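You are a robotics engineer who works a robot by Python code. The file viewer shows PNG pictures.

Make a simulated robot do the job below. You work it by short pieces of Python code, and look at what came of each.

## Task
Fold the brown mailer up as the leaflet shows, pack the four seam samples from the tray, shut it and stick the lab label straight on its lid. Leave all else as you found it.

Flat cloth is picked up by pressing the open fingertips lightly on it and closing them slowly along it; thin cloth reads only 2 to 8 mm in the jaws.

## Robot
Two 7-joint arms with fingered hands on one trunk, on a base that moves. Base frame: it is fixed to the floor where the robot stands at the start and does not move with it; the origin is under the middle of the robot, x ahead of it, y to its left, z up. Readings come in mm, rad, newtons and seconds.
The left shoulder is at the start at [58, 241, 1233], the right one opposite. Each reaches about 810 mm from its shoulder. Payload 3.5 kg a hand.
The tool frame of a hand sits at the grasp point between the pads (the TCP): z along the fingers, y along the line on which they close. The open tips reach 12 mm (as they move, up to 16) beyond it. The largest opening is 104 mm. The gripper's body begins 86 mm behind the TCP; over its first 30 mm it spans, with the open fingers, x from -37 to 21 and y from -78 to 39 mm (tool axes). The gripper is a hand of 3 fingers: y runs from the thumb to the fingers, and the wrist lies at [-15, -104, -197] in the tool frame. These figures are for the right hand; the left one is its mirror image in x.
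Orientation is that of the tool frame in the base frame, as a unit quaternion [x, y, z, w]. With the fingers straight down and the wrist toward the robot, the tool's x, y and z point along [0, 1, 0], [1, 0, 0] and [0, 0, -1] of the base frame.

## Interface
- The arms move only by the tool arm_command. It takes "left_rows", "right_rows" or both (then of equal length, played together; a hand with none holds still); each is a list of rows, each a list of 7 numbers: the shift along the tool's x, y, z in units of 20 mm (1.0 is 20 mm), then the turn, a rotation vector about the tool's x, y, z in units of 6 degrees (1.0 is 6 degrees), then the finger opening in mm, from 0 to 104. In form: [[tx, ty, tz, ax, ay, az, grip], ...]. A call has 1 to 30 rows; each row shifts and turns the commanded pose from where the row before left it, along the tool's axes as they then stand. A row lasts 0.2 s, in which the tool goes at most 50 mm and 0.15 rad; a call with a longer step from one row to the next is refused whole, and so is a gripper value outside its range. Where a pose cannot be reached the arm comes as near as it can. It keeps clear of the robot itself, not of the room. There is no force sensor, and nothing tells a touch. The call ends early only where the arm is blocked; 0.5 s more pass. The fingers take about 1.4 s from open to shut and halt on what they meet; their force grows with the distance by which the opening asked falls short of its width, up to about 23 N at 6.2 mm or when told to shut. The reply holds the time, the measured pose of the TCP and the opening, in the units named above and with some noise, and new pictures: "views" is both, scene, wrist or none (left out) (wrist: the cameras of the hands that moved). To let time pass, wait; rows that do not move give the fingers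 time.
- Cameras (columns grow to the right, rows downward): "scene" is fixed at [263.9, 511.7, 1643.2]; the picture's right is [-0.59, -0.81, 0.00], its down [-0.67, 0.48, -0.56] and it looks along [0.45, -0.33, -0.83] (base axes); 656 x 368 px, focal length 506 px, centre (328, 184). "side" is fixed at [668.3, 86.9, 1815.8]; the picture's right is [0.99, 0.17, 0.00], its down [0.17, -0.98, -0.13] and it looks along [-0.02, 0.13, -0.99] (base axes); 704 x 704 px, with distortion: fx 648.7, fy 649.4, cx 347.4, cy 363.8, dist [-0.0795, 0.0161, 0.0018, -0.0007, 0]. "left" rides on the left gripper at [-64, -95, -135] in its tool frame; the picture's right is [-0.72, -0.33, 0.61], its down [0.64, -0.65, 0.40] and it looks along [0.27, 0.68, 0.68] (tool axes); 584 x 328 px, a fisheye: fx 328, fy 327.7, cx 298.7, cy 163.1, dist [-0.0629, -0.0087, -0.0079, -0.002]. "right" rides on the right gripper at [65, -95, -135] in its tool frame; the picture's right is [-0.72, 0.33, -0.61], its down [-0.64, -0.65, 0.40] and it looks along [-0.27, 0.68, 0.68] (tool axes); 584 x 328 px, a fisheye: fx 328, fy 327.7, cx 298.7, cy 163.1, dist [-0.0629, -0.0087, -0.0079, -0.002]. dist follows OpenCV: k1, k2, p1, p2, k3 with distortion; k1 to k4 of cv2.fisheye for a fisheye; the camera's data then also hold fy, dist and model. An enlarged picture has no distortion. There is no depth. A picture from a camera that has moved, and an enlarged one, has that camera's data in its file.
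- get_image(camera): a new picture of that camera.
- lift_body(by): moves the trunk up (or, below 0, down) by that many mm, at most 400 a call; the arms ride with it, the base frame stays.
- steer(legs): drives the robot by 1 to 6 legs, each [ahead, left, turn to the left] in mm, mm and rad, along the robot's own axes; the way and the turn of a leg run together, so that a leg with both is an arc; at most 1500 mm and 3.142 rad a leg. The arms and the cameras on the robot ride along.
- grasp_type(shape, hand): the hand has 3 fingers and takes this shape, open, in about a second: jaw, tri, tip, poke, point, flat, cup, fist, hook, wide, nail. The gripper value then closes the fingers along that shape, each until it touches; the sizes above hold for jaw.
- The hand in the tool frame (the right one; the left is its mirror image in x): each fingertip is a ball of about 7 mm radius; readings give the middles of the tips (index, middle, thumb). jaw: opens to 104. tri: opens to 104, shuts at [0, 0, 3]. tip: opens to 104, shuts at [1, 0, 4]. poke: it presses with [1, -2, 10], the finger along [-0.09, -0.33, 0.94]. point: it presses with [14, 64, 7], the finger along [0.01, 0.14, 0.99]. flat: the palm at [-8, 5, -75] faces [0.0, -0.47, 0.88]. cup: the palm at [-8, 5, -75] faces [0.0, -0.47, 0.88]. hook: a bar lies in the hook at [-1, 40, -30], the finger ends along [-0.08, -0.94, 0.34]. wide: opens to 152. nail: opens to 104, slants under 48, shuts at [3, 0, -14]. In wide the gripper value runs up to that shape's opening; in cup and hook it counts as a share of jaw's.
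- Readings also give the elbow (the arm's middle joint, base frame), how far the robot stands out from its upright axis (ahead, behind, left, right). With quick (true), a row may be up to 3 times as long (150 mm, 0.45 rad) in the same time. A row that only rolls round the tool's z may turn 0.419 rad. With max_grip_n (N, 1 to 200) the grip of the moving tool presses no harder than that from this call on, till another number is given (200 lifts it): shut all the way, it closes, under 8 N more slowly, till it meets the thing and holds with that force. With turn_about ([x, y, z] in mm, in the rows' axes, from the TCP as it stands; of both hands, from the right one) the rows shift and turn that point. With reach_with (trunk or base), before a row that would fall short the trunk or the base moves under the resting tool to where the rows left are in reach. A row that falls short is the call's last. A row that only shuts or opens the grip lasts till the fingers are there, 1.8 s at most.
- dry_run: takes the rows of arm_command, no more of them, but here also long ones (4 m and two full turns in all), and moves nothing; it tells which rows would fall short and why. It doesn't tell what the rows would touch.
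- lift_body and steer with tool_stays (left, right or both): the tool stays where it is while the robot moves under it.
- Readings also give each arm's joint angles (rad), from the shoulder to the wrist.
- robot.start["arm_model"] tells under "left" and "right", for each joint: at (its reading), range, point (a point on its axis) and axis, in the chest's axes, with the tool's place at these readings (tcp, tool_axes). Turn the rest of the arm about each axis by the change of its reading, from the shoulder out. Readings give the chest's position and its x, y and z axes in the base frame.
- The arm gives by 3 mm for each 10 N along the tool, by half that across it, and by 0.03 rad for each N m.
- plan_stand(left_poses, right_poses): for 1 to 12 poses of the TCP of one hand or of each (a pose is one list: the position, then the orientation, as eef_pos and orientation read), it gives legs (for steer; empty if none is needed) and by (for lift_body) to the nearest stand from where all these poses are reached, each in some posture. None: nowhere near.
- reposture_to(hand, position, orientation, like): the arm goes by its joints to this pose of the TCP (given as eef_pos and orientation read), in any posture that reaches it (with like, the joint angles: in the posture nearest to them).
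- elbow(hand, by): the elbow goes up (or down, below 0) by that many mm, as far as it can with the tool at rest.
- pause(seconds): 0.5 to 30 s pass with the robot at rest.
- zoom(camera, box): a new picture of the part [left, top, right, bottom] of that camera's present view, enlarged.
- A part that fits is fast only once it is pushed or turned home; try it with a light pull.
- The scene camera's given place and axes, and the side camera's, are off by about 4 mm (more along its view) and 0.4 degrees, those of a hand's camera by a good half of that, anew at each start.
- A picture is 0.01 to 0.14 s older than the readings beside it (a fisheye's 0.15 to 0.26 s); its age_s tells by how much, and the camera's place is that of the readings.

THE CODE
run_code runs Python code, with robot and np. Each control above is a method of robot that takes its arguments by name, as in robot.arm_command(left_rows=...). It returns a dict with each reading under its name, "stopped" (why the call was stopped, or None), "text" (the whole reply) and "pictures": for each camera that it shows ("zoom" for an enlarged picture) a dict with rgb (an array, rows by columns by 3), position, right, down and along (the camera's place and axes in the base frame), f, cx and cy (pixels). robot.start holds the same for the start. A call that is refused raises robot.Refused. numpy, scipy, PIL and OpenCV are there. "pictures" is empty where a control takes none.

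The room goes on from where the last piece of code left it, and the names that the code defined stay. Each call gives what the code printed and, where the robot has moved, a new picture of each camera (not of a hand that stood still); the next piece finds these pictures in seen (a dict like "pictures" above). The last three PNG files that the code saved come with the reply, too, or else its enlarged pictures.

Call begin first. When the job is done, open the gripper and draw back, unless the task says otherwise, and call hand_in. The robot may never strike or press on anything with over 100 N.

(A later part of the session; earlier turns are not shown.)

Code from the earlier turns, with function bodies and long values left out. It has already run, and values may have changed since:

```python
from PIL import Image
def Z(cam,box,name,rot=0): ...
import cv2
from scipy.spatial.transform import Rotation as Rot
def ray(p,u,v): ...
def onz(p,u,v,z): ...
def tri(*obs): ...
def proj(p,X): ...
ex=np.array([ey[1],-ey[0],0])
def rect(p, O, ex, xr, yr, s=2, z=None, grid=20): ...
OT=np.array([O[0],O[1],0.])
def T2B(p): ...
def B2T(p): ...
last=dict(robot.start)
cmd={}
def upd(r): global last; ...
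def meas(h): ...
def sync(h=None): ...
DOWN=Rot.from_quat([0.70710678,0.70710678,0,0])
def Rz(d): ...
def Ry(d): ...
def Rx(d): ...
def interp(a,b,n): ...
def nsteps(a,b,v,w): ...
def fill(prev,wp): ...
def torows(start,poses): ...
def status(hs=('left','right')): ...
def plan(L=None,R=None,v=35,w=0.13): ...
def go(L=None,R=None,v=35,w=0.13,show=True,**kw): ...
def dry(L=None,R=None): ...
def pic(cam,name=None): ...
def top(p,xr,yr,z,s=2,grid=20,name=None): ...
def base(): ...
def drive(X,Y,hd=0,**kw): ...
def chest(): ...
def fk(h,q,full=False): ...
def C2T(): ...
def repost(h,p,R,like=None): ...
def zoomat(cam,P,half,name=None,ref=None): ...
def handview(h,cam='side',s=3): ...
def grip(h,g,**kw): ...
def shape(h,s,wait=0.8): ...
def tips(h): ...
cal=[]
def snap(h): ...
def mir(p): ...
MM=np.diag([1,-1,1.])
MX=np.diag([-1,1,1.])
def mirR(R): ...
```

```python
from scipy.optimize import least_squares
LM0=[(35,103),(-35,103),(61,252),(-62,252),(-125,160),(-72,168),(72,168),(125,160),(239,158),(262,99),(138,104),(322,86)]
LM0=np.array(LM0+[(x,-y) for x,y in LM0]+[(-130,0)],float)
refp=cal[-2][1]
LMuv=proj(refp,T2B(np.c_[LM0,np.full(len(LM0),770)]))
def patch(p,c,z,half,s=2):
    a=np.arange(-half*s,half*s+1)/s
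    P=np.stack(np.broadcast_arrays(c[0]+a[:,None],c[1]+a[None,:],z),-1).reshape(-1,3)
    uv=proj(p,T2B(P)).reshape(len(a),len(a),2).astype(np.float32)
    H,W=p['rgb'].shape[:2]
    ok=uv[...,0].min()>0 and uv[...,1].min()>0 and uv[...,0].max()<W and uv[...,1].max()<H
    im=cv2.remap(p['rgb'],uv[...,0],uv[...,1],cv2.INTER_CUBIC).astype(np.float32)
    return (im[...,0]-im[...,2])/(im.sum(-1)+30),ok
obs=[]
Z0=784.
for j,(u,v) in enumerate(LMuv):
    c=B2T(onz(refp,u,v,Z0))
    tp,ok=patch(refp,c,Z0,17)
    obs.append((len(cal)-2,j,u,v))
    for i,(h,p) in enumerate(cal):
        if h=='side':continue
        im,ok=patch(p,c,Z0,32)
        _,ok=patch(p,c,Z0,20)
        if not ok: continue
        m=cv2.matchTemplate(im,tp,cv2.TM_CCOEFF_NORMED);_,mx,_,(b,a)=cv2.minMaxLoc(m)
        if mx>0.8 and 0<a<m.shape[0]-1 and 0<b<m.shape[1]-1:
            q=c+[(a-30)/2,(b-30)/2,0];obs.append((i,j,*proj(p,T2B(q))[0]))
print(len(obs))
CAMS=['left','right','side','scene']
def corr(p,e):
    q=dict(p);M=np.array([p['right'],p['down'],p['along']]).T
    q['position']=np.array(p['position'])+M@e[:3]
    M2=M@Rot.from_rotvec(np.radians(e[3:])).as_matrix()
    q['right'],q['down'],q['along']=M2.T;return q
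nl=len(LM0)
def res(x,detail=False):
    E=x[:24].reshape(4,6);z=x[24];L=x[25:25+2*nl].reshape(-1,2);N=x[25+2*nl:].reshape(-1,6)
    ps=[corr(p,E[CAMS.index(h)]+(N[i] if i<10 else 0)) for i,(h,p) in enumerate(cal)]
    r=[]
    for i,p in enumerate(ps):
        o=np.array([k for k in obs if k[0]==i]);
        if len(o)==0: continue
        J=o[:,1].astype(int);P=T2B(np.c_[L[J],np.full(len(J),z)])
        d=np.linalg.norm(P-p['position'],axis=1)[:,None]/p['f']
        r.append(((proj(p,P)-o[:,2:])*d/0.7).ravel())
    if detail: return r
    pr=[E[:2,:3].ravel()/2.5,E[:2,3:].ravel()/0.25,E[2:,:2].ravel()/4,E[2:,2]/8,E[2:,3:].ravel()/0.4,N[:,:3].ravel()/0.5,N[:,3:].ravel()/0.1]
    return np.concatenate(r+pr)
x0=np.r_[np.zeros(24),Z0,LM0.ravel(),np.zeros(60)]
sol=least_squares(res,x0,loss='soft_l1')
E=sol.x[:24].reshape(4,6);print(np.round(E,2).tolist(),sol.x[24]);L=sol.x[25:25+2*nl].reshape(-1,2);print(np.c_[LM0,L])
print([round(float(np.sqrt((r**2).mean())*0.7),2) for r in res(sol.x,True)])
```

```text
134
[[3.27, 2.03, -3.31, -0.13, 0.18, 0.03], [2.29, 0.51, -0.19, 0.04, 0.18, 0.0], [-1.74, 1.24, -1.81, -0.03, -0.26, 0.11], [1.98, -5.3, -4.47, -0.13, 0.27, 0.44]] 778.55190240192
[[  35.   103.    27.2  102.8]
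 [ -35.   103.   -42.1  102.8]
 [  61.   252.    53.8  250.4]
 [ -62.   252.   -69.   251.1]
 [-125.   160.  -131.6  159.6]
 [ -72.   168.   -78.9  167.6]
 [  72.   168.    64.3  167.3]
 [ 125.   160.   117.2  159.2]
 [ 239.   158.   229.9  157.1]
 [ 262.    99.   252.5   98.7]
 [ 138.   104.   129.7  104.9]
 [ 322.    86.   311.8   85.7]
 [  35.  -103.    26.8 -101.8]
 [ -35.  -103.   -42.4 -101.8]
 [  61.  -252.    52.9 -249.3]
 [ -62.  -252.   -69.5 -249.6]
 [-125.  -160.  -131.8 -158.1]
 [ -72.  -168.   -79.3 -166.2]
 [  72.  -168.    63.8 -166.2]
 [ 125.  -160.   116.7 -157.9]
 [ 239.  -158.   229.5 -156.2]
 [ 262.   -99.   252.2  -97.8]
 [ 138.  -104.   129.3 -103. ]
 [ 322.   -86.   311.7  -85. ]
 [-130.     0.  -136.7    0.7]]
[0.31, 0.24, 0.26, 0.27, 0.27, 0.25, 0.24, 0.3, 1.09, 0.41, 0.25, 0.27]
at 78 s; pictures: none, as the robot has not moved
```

```python
fixed=cal[-2:];cal=cal[:-2]
for p,R in [([-30,200,950],Rx(-40)*DOWN),([0,190,930],Rz(-20)*Ry(35)*DOWN),([0,170,900],Rz(-70)*DOWN),([40,150,950],Rz(-20)*Rx(-30)*Ry(-25)*DOWN),([-20,150,1020],Rz(-10)*Rx(25)*Ry(15)*DOWN)]:
    Lw=[(p,R,60)];Rw=[(mir(p),mirR(R),60)]
    if 'fall short' in dry(L=Lw,R=Rw)['text']: continue
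    go(L=Lw,R=Rw)
    snap('left');snap('right')
go(L=[([-100,330,950],DOWN)],R=[([-100,-330,950],DOWN)])
cal+=fixed;nw=len(cal)-2
obs=[]
for j,(u,v) in enumerate(LMuv):
    c=B2T(onz(refp,u,v,780))
    tp,ok=patch(refp,c,780,17)
    obs.append((len(cal)-2,j,u,v))
    for i,(h,p) in enumerate(cal):
        if h=='side':continue
        im,ok=patch(p,c,780,32)
        _,ok=patch(p,c,780,20)
        if not ok: continue
        m=cv2.matchTemplate(im,tp,cv2.TM_CCOEFF_NORMED);_,mx,_,(b,a)=cv2.minMaxLoc(m)
        if mx>0.85 and 0<a<m.shape[0]-1 and 0<b<m.shape[1]-1:
            q=c+[(a-30)/2,(b-30)/2,0];obs.append((i,j,*proj(p,T2B(q))[0]))
def res(x,detail=False):
    E=x[:24].reshape(4,6);z=x[24];L=x[25:25+2*nl].reshape(-1,2);N=x[25+2*nl:].reshape(-1,6)
    ps=[corr(p,E[CAMS.index(h)]+(N[i] if i<nw else 0)) for i,(h,p) in enumerate(cal)]
    r=[]
    for i,p in enumerate(ps):
        o=np.array([k for k in obs if k[0]==i]);
        if len(o)==0: continue
        J=o[:,1].astype(int);P=T2B(np.c_[L[J],np.full(len(J),z)])
        d=np.linalg.norm(P-p['position'],axis=1)[:,None]/p['f']
        r.append(((proj(p,P)-o[:,2:])*d/0.5).ravel())
    if detail: return r
    pr=[E[:2,:3].ravel()/2.5,E[:2,3:].ravel()/0.25,E[2:,:2].ravel()/4,E[2:,2]/8,E[2:,3:].ravel()/0.4,N[:,:3].ravel()/0.5,N[:,3:].ravel()/0.1]
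    return np.concatenate(r+pr)
x0=np.r_[sol.x[:25+2*nl],np.zeros(6*nw)]
sol=least_squares(res,x0,loss='soft_l1')
E=sol.x[:24].reshape(4,6);print(np.round(E,2).tolist(),sol.x[24]);L=sol.x[25:25+2*nl].reshape(-1,2);print(L[[0,1,12,13,24]])
print([(len(r)//2,round(float(np.sqrt((r**2).mean())*0.5),2)) for r in res(sol.x,True)])
```

```text
every row is in reach
left fingertips at the last pose, as now bent (base frame): [[700.0, 152.0, 950.0], [694.0, 165.0, 940.0], [629.0, 127.0, 948.0]]
right fingertips at the last pose, as now bent (base frame): [[854.0, -200.0, 951.0], [861.0, -213.0, 939.0], [789.0, -235.0, 948.0]]
left pos [-30.7 199.7 951.3] err [-0.7 -0.3  1.3] rot err deg [ 0.1  0.2 -0.1] grip 62.2 J [0.66, 1.09, -0.82, 1.96, 1.14, -0.63, 0.93]
right pos [ -28.4 -200.4  949.6] err [ 1.6 -0.4 -0.4] rot err deg [-0.1 -0.2  0.2] grip 59.7 J [0.76, 1.13, -0.96, 1.96, 1.11, -0.57, 1.0]
every row is in reach
left fingertips at the last pose, as now bent (base frame): [[722.0, 143.0, 905.0], [722.0, 160.0, 906.0], [662.0, 145.0, 950.0]]
right fingertips at the last pose, as now bent (base frame): [[864.0, -177.0, 906.0], [877.0, -189.0, 906.0], [824.0, -223.0, 950.0]]
left pos [  1.  190.3 931.1] err [1.  0.3 1.1] rot err deg [0.2 0.1 0.3] grip 62.2 J [1.3, 0.47, -1.2, 1.25, 1.18, -1.61, 0.35]
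right pos [   0.8 -190.1  930.2] err [ 0.8 -0.1  0.2] rot err deg [ 0.  -0.2  0. ] grip 59.7 J [1.34, 0.49, -1.27, 1.25, 1.23, -1.57, 0.37]
every row is in reach
left fingertips at the last pose, as now bent (base frame): [[724.0, 98.0, 895.0], [736.0, 110.0, 896.0], [676.0, 156.0, 897.0]]
right fingertips at the last pose, as now bent (base frame): [[832.0, -146.0, 896.0], [849.0, -144.0, 896.0], [842.0, -220.0, 897.0]]
left pos [ -0.2 169.7 900.2] err [-0.2 -0.3  0.2] rot err deg [-0.1 -0.2 -0.2] grip 62.2 J [1.03, 0.72, -1.03, 1.51, 1.48, -1.08, -0.67]
right pos [   2.2 -170.4  900.8] err [ 2.2 -0.4  0.8] rot err deg [-0.1 -0.6 -0.3] grip 59.7 J [1.08, 0.74, -1.12, 1.51, 1.51, -1.02, -0.65]
every row is in reach
left fingertips at the last pose, as now bent (base frame): [[783.0, 129.0, 963.0], [781.0, 144.0, 955.0], [715.0, 115.0, 934.0]]
right fingertips at the last pose, as now bent (base frame): [[893.0, -124.0, 963.0], [905.0, -135.0, 955.0], [838.0, -163.0, 934.0]]
left pos [ 40.6 149.1 949.4] err [ 0.6 -0.9 -0.6] rot err deg [-0.   0.2  0.1] grip 62.2 J [0.6, 0.77, -0.69, 1.8, 0.82, -0.55, 0.66]
right pos [  41.6 -151.3  951.1] err [ 1.6 -1.3  1.1] rot err deg [ 0.2 -0.3  0.1] grip 59.7 J [0.64, 0.81, -0.76, 1.81, 0.79, -0.5, 0.74]
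every row is in reach
left fingertips at the last pose, as now bent (base frame): [[726.0, 112.0, 1005.0], [722.0, 126.0, 1013.0], [657.0, 91.0, 1027.0]]
right fingertips at the last pose, as now bent (base frame): [[842.0, -153.0, 1006.0], [852.0, -166.0, 1013.0], [781.0, -190.0, 1026.0]]
left pos [ -19.5  150.5 1020.1] err [0.5 0.5 0.1] rot err deg [ 0.3 -0.2 -0.2] grip 62.2 J [1.33, 0.39, -1.17, 1.77, 0.69, -2.01, 0.78]
right pos [ -19.2 -150.2 1019.3] err [ 0.8 -0.2 -0.7] rot err deg [-0.3 -0.1  0.2] grip 59.7 J [1.36, 0.4, -1.21, 1.77, 0.73, -2.0, 0.82]
left pos [-99.9 329.5 949.3] err [ 0.1 -0.5 -0.7] rot err deg [ 0.2 -0.   0.1] grip 62.2 J [0.88, 1.42, -1.06, 2.29, 0.74, -1.05, 1.04]
right pos [-100.6 -330.8  951. ] err [-0.6 -0.8  1. ] rot err deg [-0.4 -0.3  0.2] grip 59.7 J [0.95, 1.43, -1.15, 2.3, 0.73, -1.04, 1.07]
[[2.41, 0.63, -4.19, -0.09, 0.08, 0.08], [4.44, -1.21, -1.66, -0.11, 0.24, -0.03], [-0.75, 0.14, -5.03, -0.05, -0.26, 0.13], [0.54, -6.89, -7.19, -0.14, 0.3, 0.44]] 780.5589809092203
[[  28.2  102.8]
 [ -41.2  102.8]
 [  27.8 -102.1]
 [ -41.5 -102. ]
 [-135.9    0.6]]
[(9, 0.37), (9, 0.35), (10, 0.3), (8, 0.26), (15, 0.23), (16, 0.28), (9, 0.22), (9, 0.29), (10, 1.19), (9, 0.82), (17, 0.23), (17, 0.39), (12, 0.18), (12, 0.2), (11, 1.61), (9, 5.86), (9, 0.23), (9, 0.25), (12, 0.22), (12, 0.18), (25, 0.21), (18, 0.29)]
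at 96 s; pictures: scene, side
```

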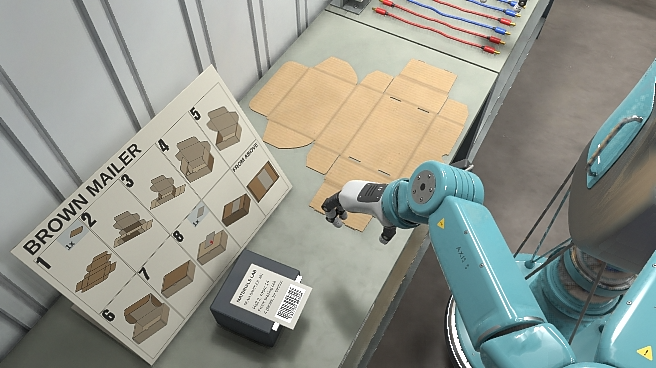

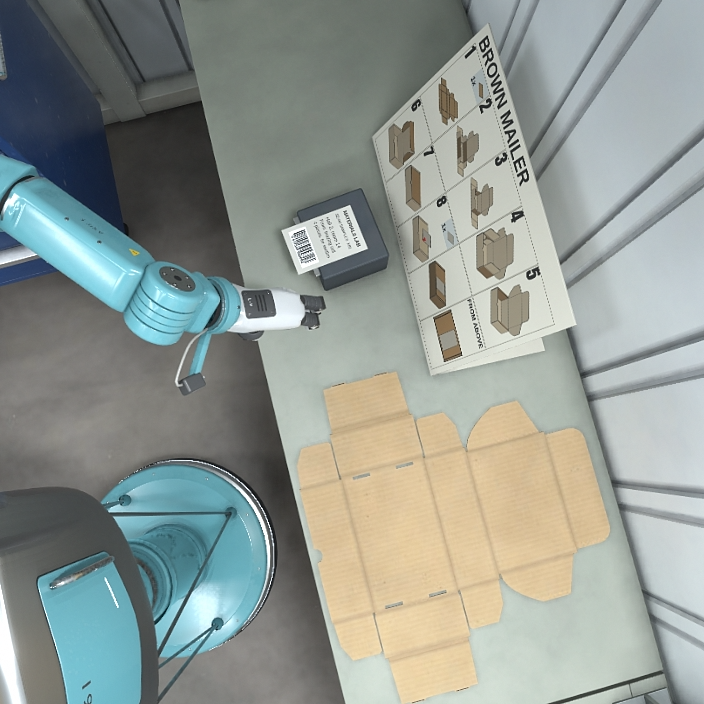

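```python
obs=[o for o in obs if o[0] not in(8,9,14,15)]
sol=least_squares(lambda x:np.r_[res(x),(x[24]-782)/0.5],sol.x,loss='soft_l1')
E=sol.x[:24].reshape(4,6);print(np.round(E,2).tolist(),sol.x[24]);L=sol.x[25:25+2*nl].reshape(-1,2);print(L[[0,1,12,13,24]])
CE={h:E[i].copy() for i,h in enumerate(CAMS)}
OT[2]=780.
for h in cmd: cmd[h]=(cmd[h][0]-[0,0,780],cmd[h][1],cmd[h][2])
START={c:corr(robot.start['pictures'][c],CE[c]) for c in('side','scene')}
def pic(cam,name=None):
    p=corr(robot.get_image(camera=cam)['pictures'][cam],CE[cam])
    if name: Image.fromarray(p['rgb']).save(name)
    return p
def zoomat(cam,P,half,name=None):
    p=START[cam] if cam in START else pic(cam)
    u,v=proj(p,T2B(P))[0]
    H,W=p['rgb'].shape[:2]
    hv=half*(368/656 if cam=='scene' else 1)
    box=[int(max(0,u-half)),int(max(0,v-hv)),int(min(W,u+half)),int(min(H,v+hv))]
    q=corr(robot.zoom(camera=cam,box=box)['pictures']['zoom'],CE[cam])
    if name: Image.fromarray(q['rgb']).save(name)
    return q
def top(p,xr,yr,z,s=2,grid=20,name=None):
    im=rect(p,OT+[0,0,z],ex,xr,yr,s,grid=grid)
    if name: Image.fromarray(im).save(name)
    return im
def at(p,u,v,z): return B2T(onz(p,u,v,z+780))
def triT(*o):
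    X,e=tri(*o);return B2T(X),round(e,1)
q=zoomat('side',[-7,110,0],56);top(q,(-100,80),(40,200),2.5,5,10,'a.png')
q=zoomat('scene',[-7,230,0],52,'b.png')
q=zoomat('side',[-7,-110,0],56);top(q,(-100,80),(-200,-40),2.5,5,10,'c.png');
```

```text
[[2.4, 1.26, -4.75, -0.05, 0.08, 0.07], [3.86, -1.21, -2.35, -0.09, 0.27, -0.05], [-1.47, -0.06, -3.77, -0.08, -0.26, 0.12], [1.37, -6.88, -5.88, -0.13, 0.3, 0.43]] 781.5763893644408
[[  27.4  102.8]
 [ -41.8  102.9]
 [  27.1 -101.6]
 [ -42.1 -101.6]
 [-136.4    0.9]]
at 96 s; pictures: a.png, b.png, c.png
```

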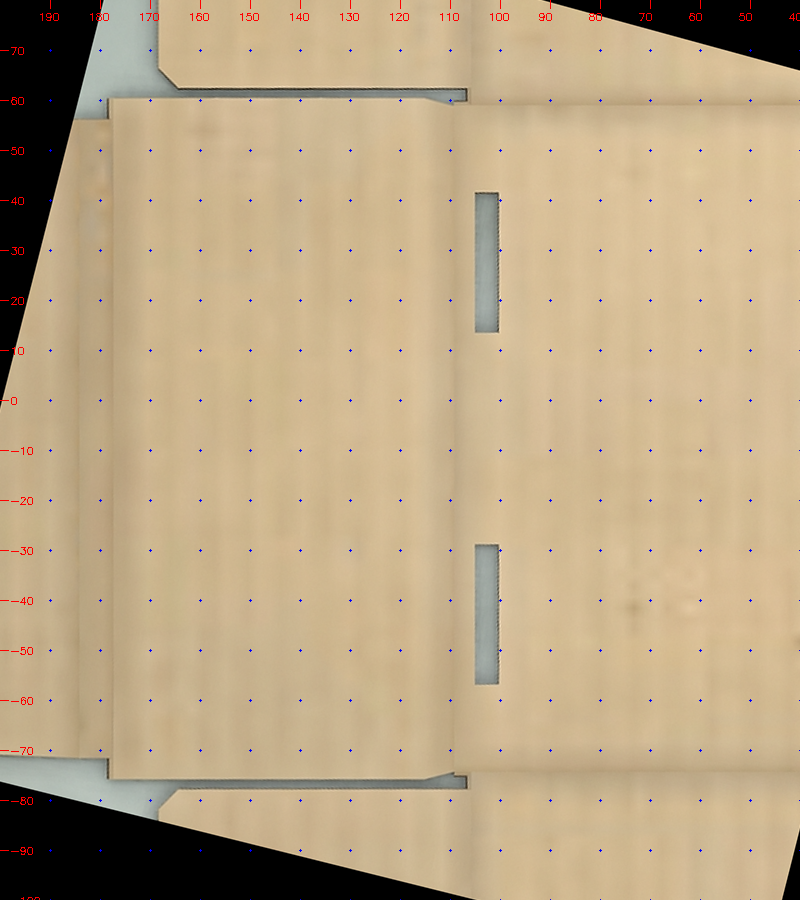

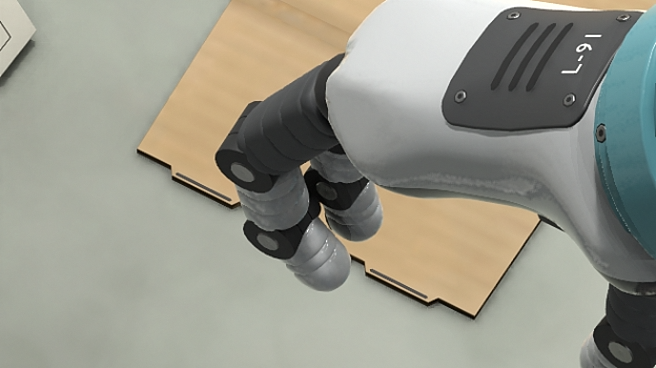

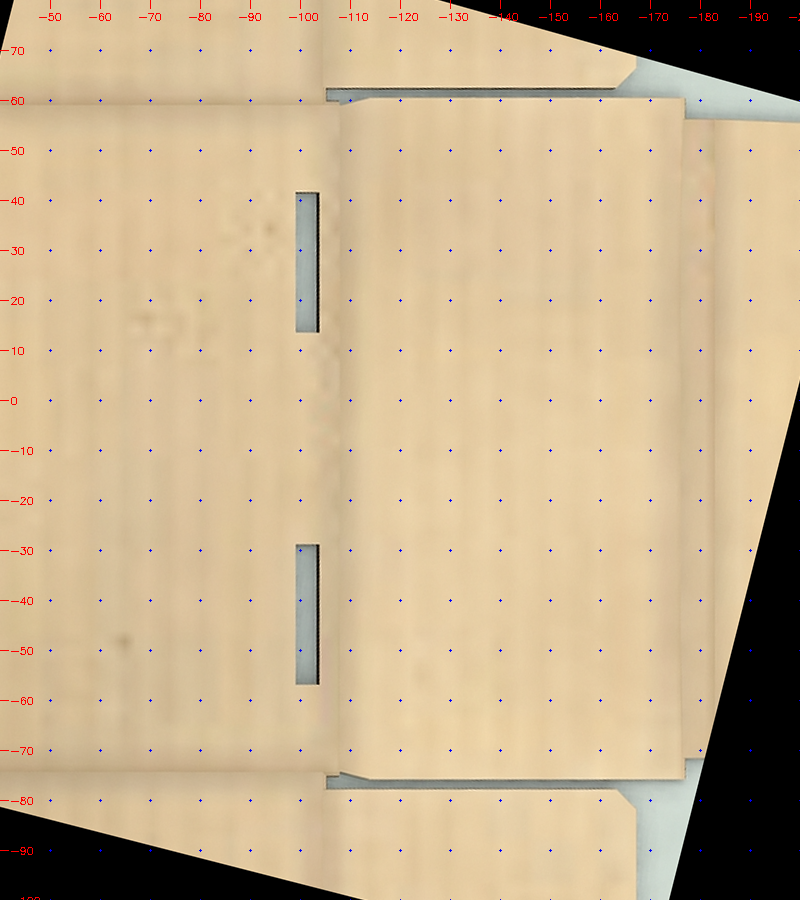

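```python
BX=dict(x=-7.4,y=0.6,a=0.,z=0.,F=0,B=0,L=0,T=0)
for s in 'lr':
    for k in ('FE','BE','S','P','I','LF'): BX[k+s]=0
def H(R=None,t=(0,0,0)):
    M=np.eye(4);M[:3,3]=t
    if R is not None:M[:3,:3]=R.as_matrix()
    return M
def ap(M,P):
    P=np.array(P,float)
    if P.shape[-1]==2:P=np.concatenate([P,np.zeros(P.shape[:-1]+(1,))],-1)
    return P@M[:3,:3].T+M[:3,3]
def panels(b=None):
    # each panel: frame with x away from its hinge, y along the hinge, z = inner face normal
    b=b or BX
    M0=H(Rz(b['a']),(b['x'],b['y'],0.8+b['z']));out={'base':(M0,[(-66.7,-108.5),(66.7,-108.5),(66.7,108.5),(-66.7,108.5)])}
    def ch(M,t,yaw,ang): return M@H(Rz(yaw),(t[0],t[1],0))@H(Ry(-ang))
    F=ch(M0,(-66.7,0),180,b['F']);B=ch(M0,(66.7,0),0,b['B'])
    out['F']=(F,[(0,-105.5),(68,-105.5),(68,-11),(61,-7),(58,0),(61,7),(68,11),(68,105.5),(0,105.5)])
    out['B']=(B,[(0,-105.5),(68,-105.5),(68,105.5),(0,105.5)])
    Ld=ch(B,(68,0),0,b['L']);out['L']=(Ld,[(0,-98.2),(130.5,-98.2),(130.5,98.2),(0,98.2)])
    T=ch(Ld,(130.5,0),0,b['T']);out['T']=(T,[(0,-92.7),(42,-92.7),(56,-87),(62,-73),(62,73),(56,87),(42,92.7),(0,92.7)])
    ear=[(0,3.2),(58,3.2),(62,7),(62,49),(37,62.5),(0,65.5)]
    lf=[(0,2),(12,5),(25,14),(42,32),(58.5,58),(58.5,102),(0,123)]
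    for s,g in (('l',1),('r',-1)):
        out['FE'+s]=(ch(F,(0,-g*105.5),-g*90,b['FE'+s]),[(u,g*v) for u,v in ear])
        out['BE'+s]=(ch(B,(0,g*105.5),g*90,b['BE'+s]),[(u,-g*v) for u,v in ear])
        out['LF'+s]=(ch(Ld,(0,g*98.2),g*90,b['LF'+s]),[(u,-g*v) for u,v in lf])
        S=ch(M0,(0,g*108.5),g*90,b['S'+s]);out['S'+s]=(S,[(0,-68.2),(68.5,-68.2),(68.5,68.2),(0,68.2)])
        P=ch(S,(68.5,0),0,b['P'+s]);out['P'+s]=(P,[(0,-63.8),(6.5,-63.8),(6.5,63.8),(0,63.8)])
        I=ch(P,(6.5,0),0,b['I'+s]);out['I'+s]=(I,[(0,-63.8),(66.5,-61),(66.5,-48),(70,-46),(70,-24),(66.5,-22),(66.5,22),(70,24),(70,46),(66.5,48),(66.5,61),(0,63.8)])
    return out
def overlay(p,name=None,b=None,only=None):
    im=np.ascontiguousarray(p['rgb'].copy())
    for k,(M,poly) in panels(b).items():
        if only and k not in only: continue
        P=ap(M,poly);P=np.concatenate([np.linspace(P[i],P[(i+1)%len(P)],6) for i in range(len(P))])
        uv=proj(p,T2B(P));cv2.polylines(im,[np.round(uv*8).astype(np.int32)],True,(255,0,0),1,cv2.LINE_AA,3)
    if name: Image.fromarray(im).save(name)
    return im
RH=Rz(80)*DOWN
go(L=[([-120,300,150],DOWN)],R=[([-20,-200,170],Rz(40)*DOWN,90),([25,0,120],RH,90),([25,0,25],RH,90)])
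go(R=[([25,0,11],RH,90)],v=5);print(tips('right'))
go(R=[([-10,0,11],RH,90)],v=6);print(tips('right'))
q=zoomat('side',[50,0,0],190);overlay(q,'a.png',dict(BX,x=-42.4));
```

```text
left pos [-119.2  298.6  151.5] err [ 0.8 -1.4  1.5] rot err deg [ 0.2 -0.   0.1] grip 62.2 J [0.82, 1.36, -1.1, 2.37, 0.6, -1.12, 1.17]
right pos [26.3 -1.4 25.9] err [ 1.3 -1.4  0.9] rot err deg [-0.1 -0.1  0. ] grip 91.0 J [1.11, 0.14, -1.26, 0.84, 1.53, -0.91, -0.96]
right pos [26.1  1.1 14.8] err [1.1 1.1 3.8] rot err deg [ 0.3 -0.2  0. ] grip 90.3 J [1.09, 0.11, -1.25, 0.77, 1.55, -0.9, -1.01]
[[ 28.9  53.2  11.2]
 [ 45.9  49.3  11.1]
 [ 16.4 -51.1  11.3]]
right pos [-6.7 -0.3 14.3] err [ 3.3 -0.3  3.3] rot err deg [ 0.2 -0.3  0. ] grip 89.5 J [1.04, 0.23, -1.3, 1.06, 1.44, -0.86, -0.8]
[[ -4.8  47.1   9.5]
 [ 13.   47.9  10.5]
 [-12.4 -46.4  10.7]]
at 103 s; pictures: scene, right, left, side, a.png
```

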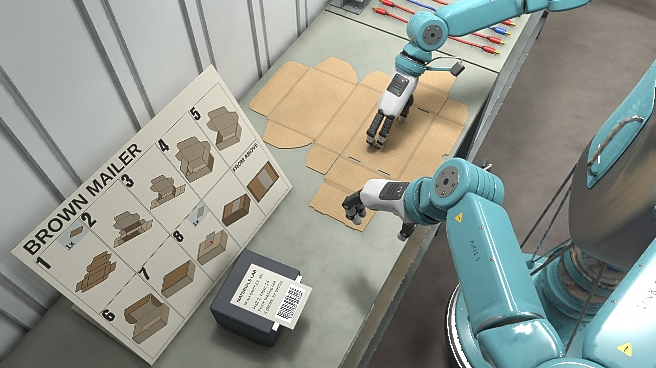

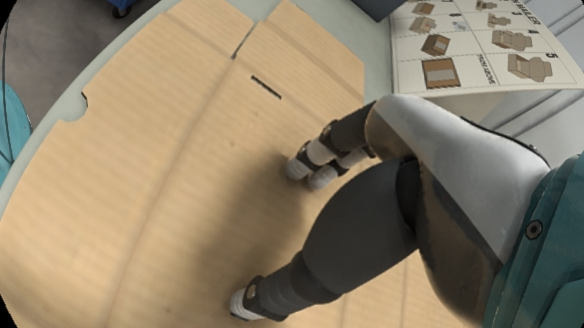

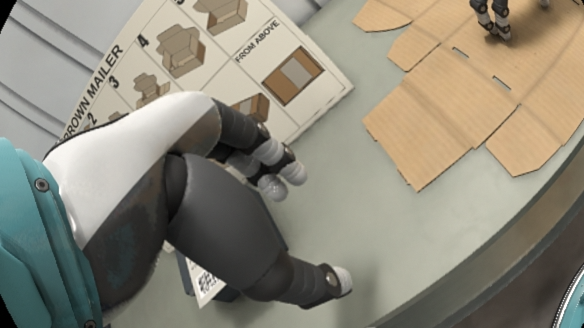

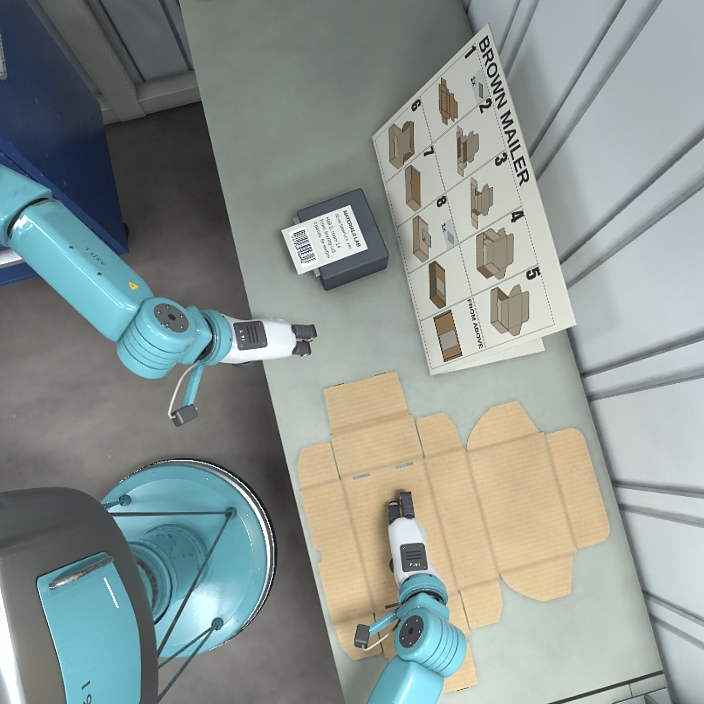

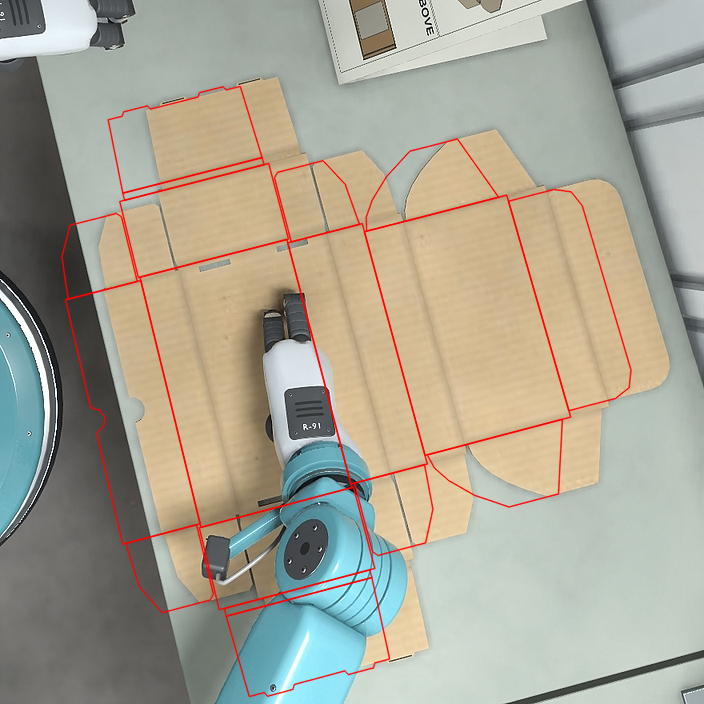

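```python
shape('left','nail')
LN=Rz(-80)*DOWN
go(L=[([-60,270,120],Rz(-40)*DOWN,45),([-10,240,60],LN,45),([-10,240,4],LN,45)])
print(last['left_fingertips'])
for z in [0,-2,-4,-6,-8]:
    go(L=[([-10,240,z],LN,45)],show=False)
    p,R=meas('left');print(z,p,tips('left')[[0,2]].ravel())
    if p[2]-z>1.5: break
zoomat('scene',[-10,245,10],55,'a.png');
zoomat('left',[-10,250,0],80,'b.png');
```

```text
left pos [-10.3 239.    3.9] err [-0.3 -1.  -0.1] rot err deg [-0.2  0.  -0. ] grip 43.8 J [0.96, 0.69, -1.16, 1.08, 1.79, -1.01, -1.34]
[[-1.5, 28.5, -13.7], [9.0, -3.2, -47.2], [-0.9, -29.8, -14.9]]
0 [-10.6 239.1   0.9] [ -7.2 210.8  14.7 -16.6 268.4  15.7]
-2 [ -9.7 238.9  -0.6] [ -6.3 210.6  13.2 -15.8 268.1  14.2]
-4 [-10.9 239.7  -3.7] [ -7.5 211.4  10.1 -16.9 268.9  11.1]
-6 [-10.1 239.1  -3.6] [ -6.6 210.9  10.3 -16.2 268.4  11.1]
at 111 s; pictures: scene, left, side, a.png, b.png
```

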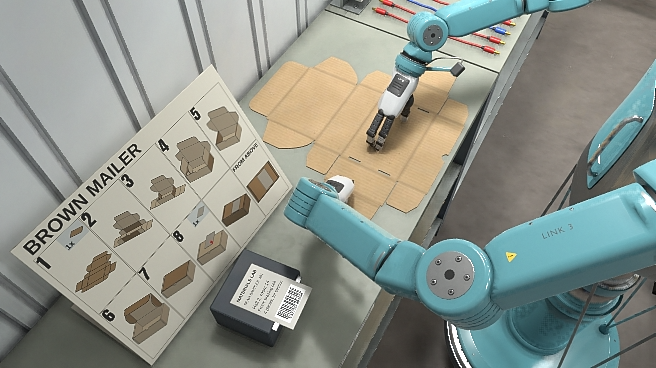

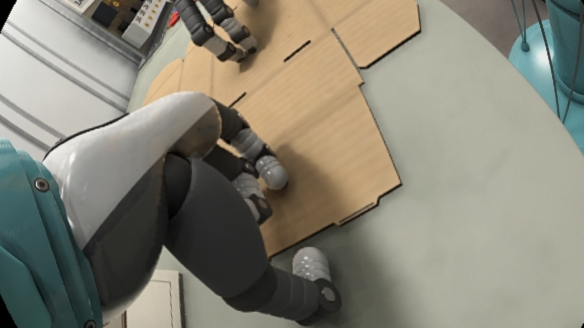

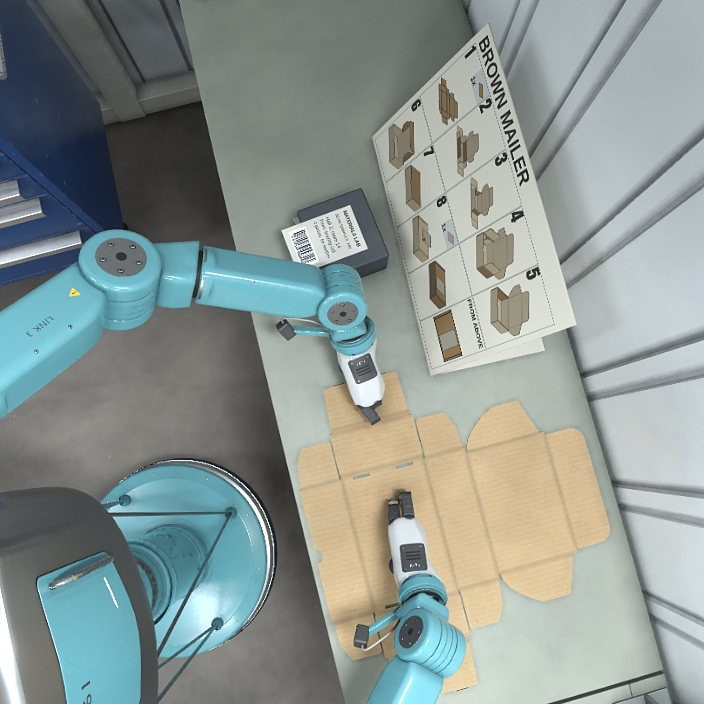

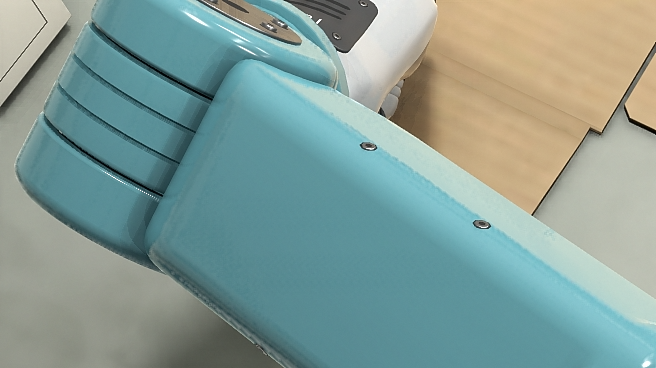

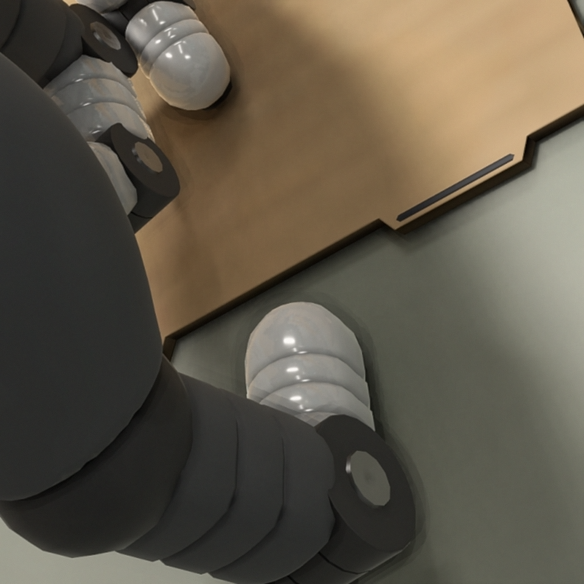

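```python
LN2=LN*Rx(-4)
go(L=[([-10,240,2],LN2,45)],show=False)
for z in [-2,-4,-5,-6,-7]:
    go(L=[([-10,240,z],LN2,45)],show=False)
    p,R=meas('left');print(z,p,tips('left')[[0,2]].ravel())
    if p[2]-z>1.2: break
ims=[]
def wz(h,P,half=70): 
    q=zoomat(h,P,half);return cv2.resize(q['rgb'],(400,400),interpolation=cv2.INTER_AREA)
for y in (232,228,224,220):
    go(L=[([-8,y,z],LN2,45)],v=2,show=False);print(y,meas('left')[0],tips('left')[[0,2]].ravel())
    ims.append(wz('left',tips('left')[2]+[0,-15,0]))
go(L=[([-8,218,z+8],LN2,45)],v=2,show=False);ims.append(wz('left',tips('left')[2]+[0,-15,0]))
ims.append(wz('right',[0,250,0],40))
Image.fromarray(np.vstack([np.hstack(ims[:3]),np.hstack(ims[3:])])).save('a.png')
```

```text
-2 [-11.1 239.9   0.2] [ -7.6 211.5  15.9 -17.3 270.   13.1]
232 [ -8.2 231.7  -0.7] [ -4.8 203.4  15.  -14.5 261.8  12.2]
228 [ -8.8 227.4  -0.4] [ -5.4 199.1  15.3 -15.1 257.5  12.5]
224 [ -7.1 223.2   0.1] [ -3.7 194.8  15.8 -13.4 253.3  13. ]
220 [ -6.6 219.7  -0.6] [ -3.2 191.3  15.2 -12.8 249.8  12.2]
at 117 s; pictures: scene, left, side, a.png
```

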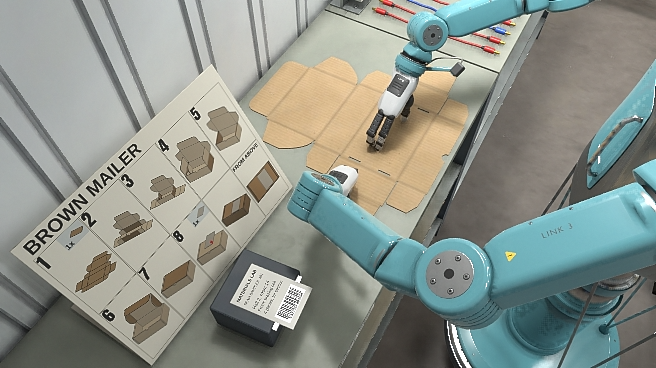

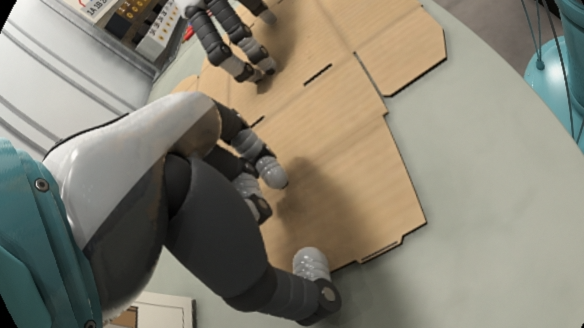

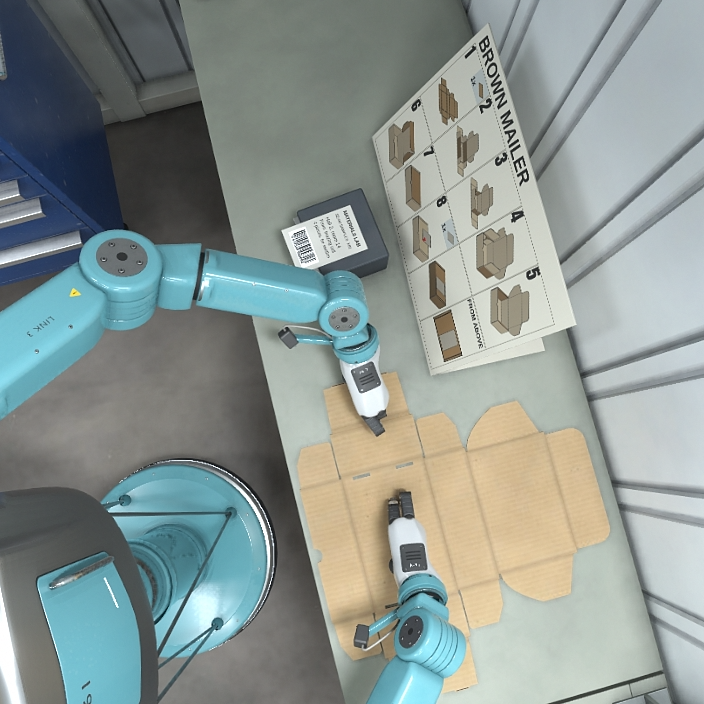

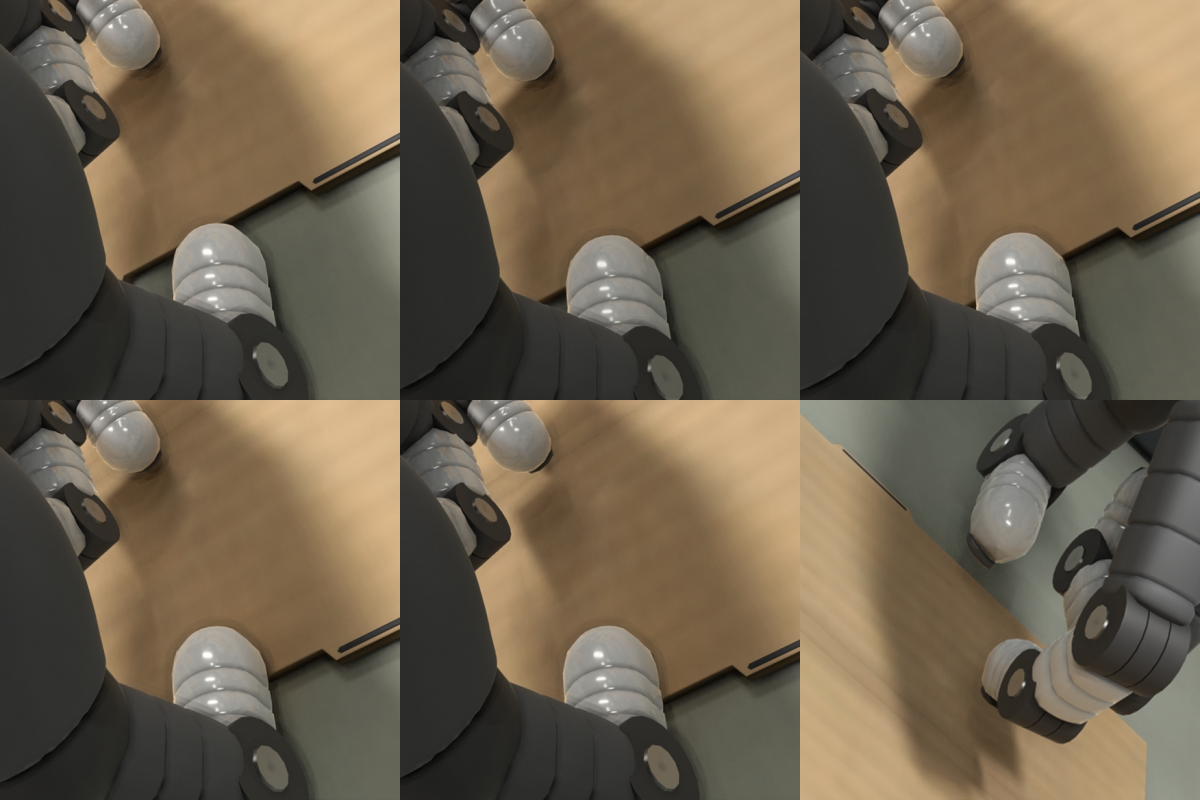

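```python
go(L=[([-10,240,6],LN2,45)],show=False)
ims=[]
for z in [-2,-4,-6]:
    go(L=[([-10,240,z],LN2,45)],show=False);upd(robot.pause(seconds=0.5))
    p,R=meas('left');print(z,p,tips('left')[[0,2]].ravel())
ims.append(wz('right',[-15,255,5],22))
for y in (232,228,224,220):
    go(L=[([-8,y,z],LN2,45)],v=2,show=False);print(y,meas('left')[0],tips('left')[[0,2]].ravel())
    ims.append(wz('right',[-15,255,5],22))
go(L=[([-8,218,z+12],LN2,45)],v=2,show=False);ims.append(wz('right',[-15,255,5],22))
Image.fromarray(np.vstack([np.hstack(ims[:3]),np.hstack(ims[3:])])).save('a.png')
```

```text
-2 [-10.2 239.5  -0.7] [ -6.7 211.2  15.  -16.5 269.6  12.2]
-4 [ -8.8 239.8  -3.3] [ -5.3 211.4  12.4 -15.1 269.8   9.6]
-6 [ -9.2 240.1  -3.9] [ -5.7 211.7  11.8 -15.5 270.1   9. ]
232 [ -7.5 231.2  -5.2] [ -4.  202.9  10.5 -13.8 261.3   7.7]
228 [ -8.6 227.6  -4. ] [ -5.1 199.3  11.7 -14.9 257.7   8.9]
224 [ -8.  225.5  -4.3] [ -4.5 197.2  11.4 -14.3 255.6   8.6]
220 [ -7.1 220.9  -4.7] [ -3.6 192.5  11.  -13.8 252.    6.7]
at 126 s; pictures: scene, side, a.png
```

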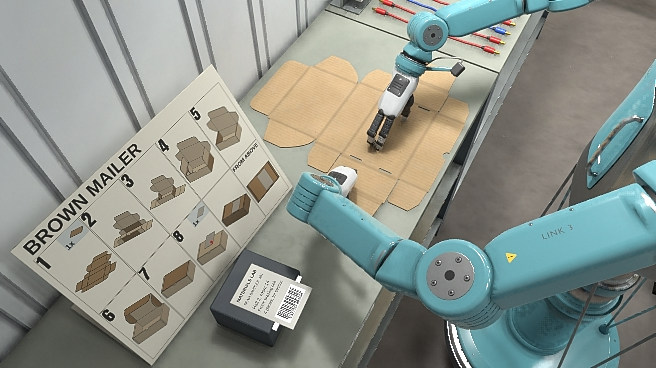

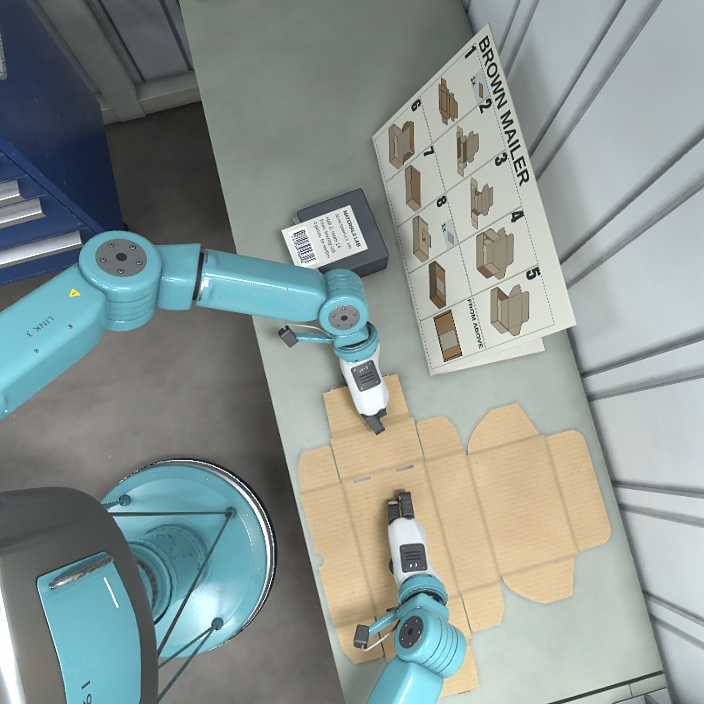

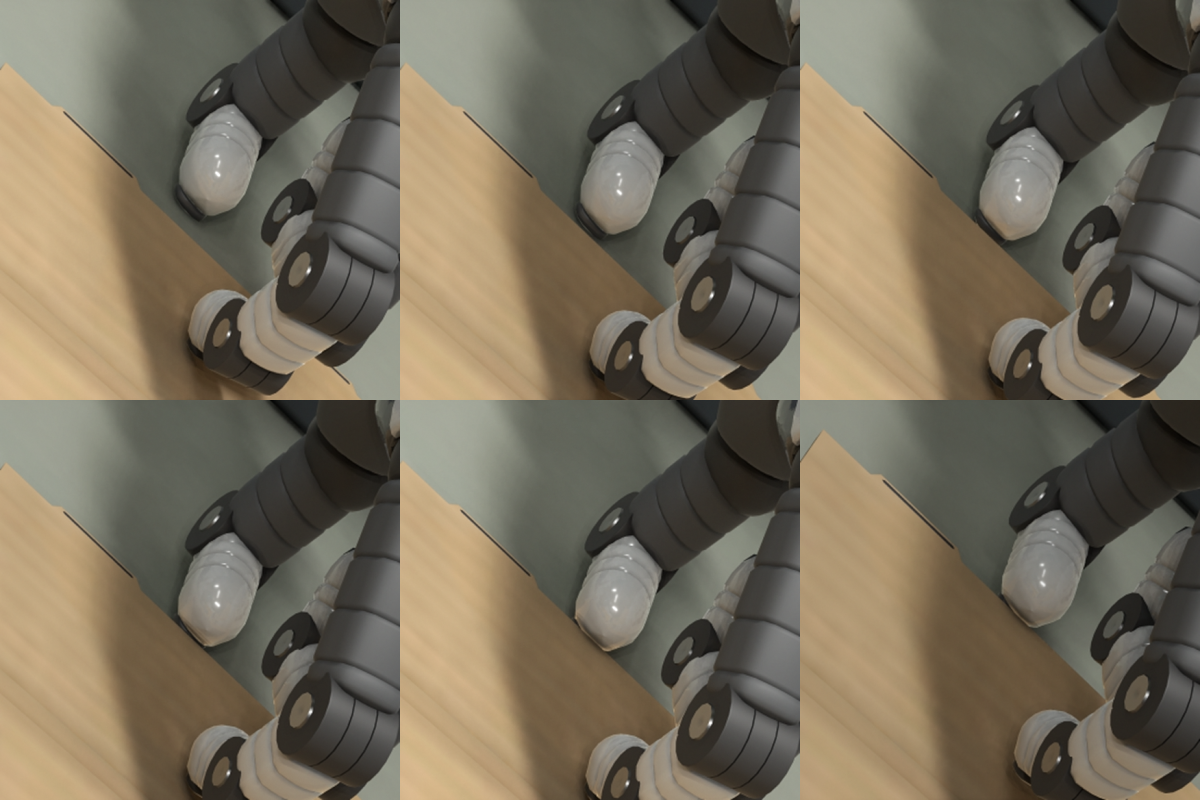

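```python
p0=np.array([-8,219,-5.]);ims=[]
def arcp(a,r=141): 
    a=np.radians(a);return p0+[0,r*np.cos(a)-141,r*np.sin(a)]
for a in (12,24,36):
    go(L=[(arcp(a-6,140),LN2),(arcp(a,139.5),LN2)],v=6,show=False)
    ims.append(wz('right',[-15,200,35],100))
for a in (24,12,0):
    go(L=[(arcp(a+6,140),LN2),(arcp(max(a,2),140 if a else 150),LN2)],v=6,show=False)
    ims.append(wz('right',[-15,200,35],100))
Image.fromarray(np.vstack([np.hstack(ims[:3]),np.hstack(ims[3:])])).save('a.png')
```

```text
at 135 s; pictures: scene, left, side, a.png
```

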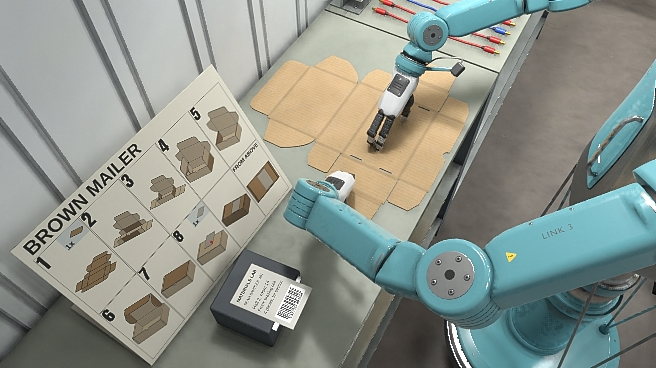

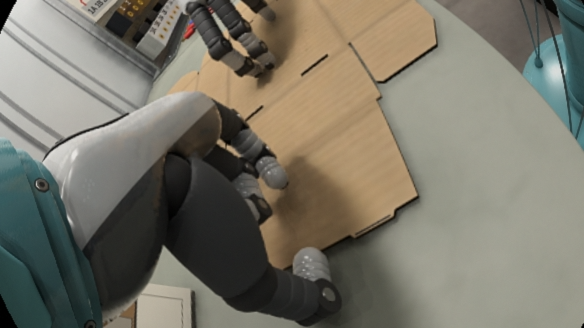

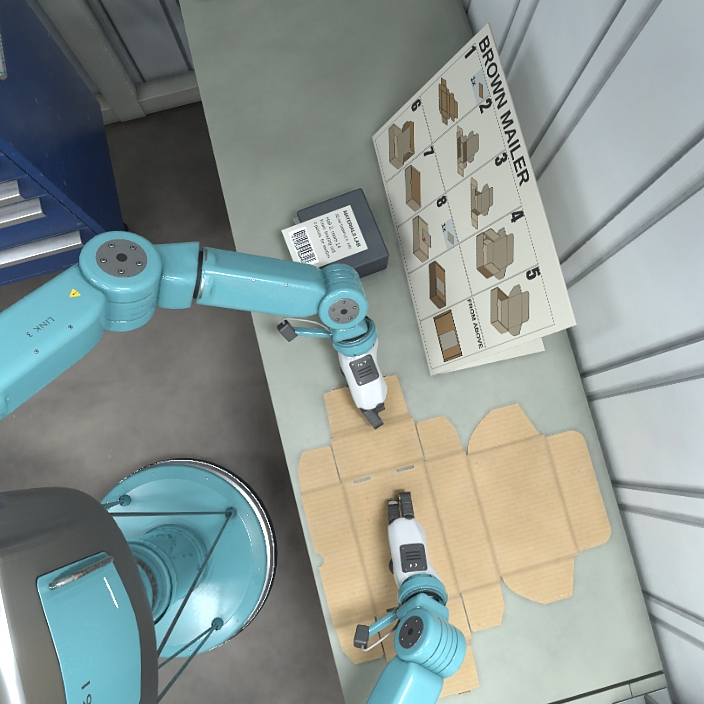

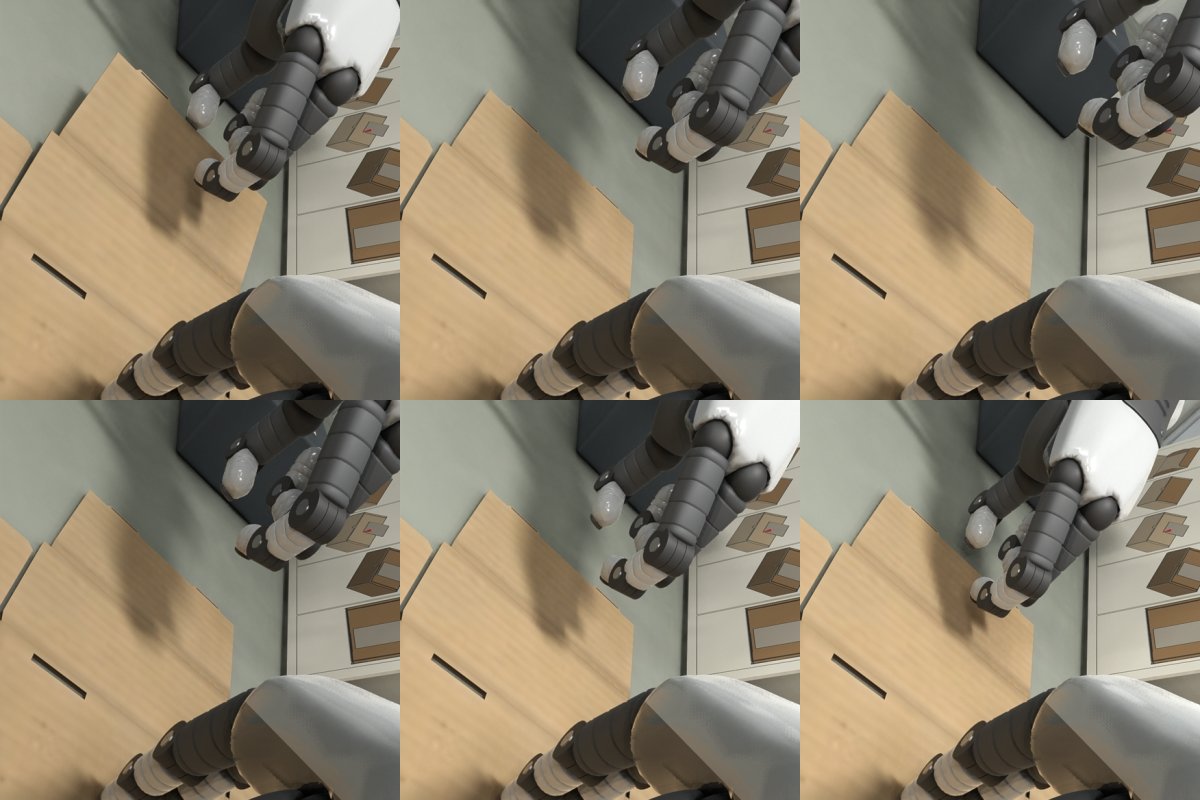

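```python
go(L=[([-10,240,60],LN),([-120,300,150],Rz(-20)*DOWN)],R=[([-10,0,60],RH)])
r=upd(robot.lift_body(by=-50,tool_stays='both'));print(r['stopped']);sync()
shape('right','wide');print(last['right_fingertips'])
go(R=[([20,-5,30],RH,152)])
for z in (12,8,4,0,-3,-6):
    go(R=[([20,-5,z],RH,152)],show=False);p,R=meas('right');print(z,p,tips('right')[:,2])
    if p[2]-z>2.5: break
go(R=[([-15,-5,z],RH,152)],v=6);print(tips('right'))
q=zoomat('side',[50,0,0],190);overlay(q,'a.png',dict(BX,x=-42.4,y=-4));
```

```text
left pos [-119.1  299.7  151.8] err [ 0.9 -0.3  1.8] rot err deg [-0.1 -0.4  0.2] grip 43.3 J [0.88, 1.45, -1.16, 2.29, 0.83, -0.82, 0.72]
right pos [-9.2 -1.7 60.3] err [ 0.8 -1.7  0.3] rot err deg [-0.1  0.   0. ] grip 93.3 J [1.12, 0.3, -1.32, 1.22, 1.43, -0.91, -0.66]
None
[[6.3, 83.2, -15.2], [-11.0, 82.5, -13.5], [0.2, -83.8, -14.8]]
right pos [20.1 -3.3 27.8] err [ 0.1  1.7 -2.2] rot err deg [-0.1  0.1  0.1] grip 151.7 J [1.19, 0.28, -1.29, 1.17, 1.46, -0.96, -0.7]
12 [20.4 -3.9 10.2] [25.2 23.5 25.2]
8 [19.2 -5.5  6.5] [21.5 19.8 21.5]
4 [19.9 -4.9  3.7] [18.7 17.  18.7]
0 [19.4 -4.4 -1.2] [13.8 12.1 13.8]
-3 [19.5 -4.4 -3.1] [11.9 10.6 11.9]
-6 [21.1 -3.6 -5.1] [10.6  8.7  9.2]
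right pos [-13.3  -2.2  -4.7] err [1.7 2.8 1.3] rot err deg [ 0.5 -0.3 -0.1] grip 151.8 J [1.1, 0.33, -1.31, 1.29, 1.37, -0.88, -0.63]
[[ -5.   80.6  11.3]
 [ 12.1  77.7   9. ]
 [-28.2 -84.8   9.3]]
at 147 s; pictures: scene, right, left, side, a.png
```

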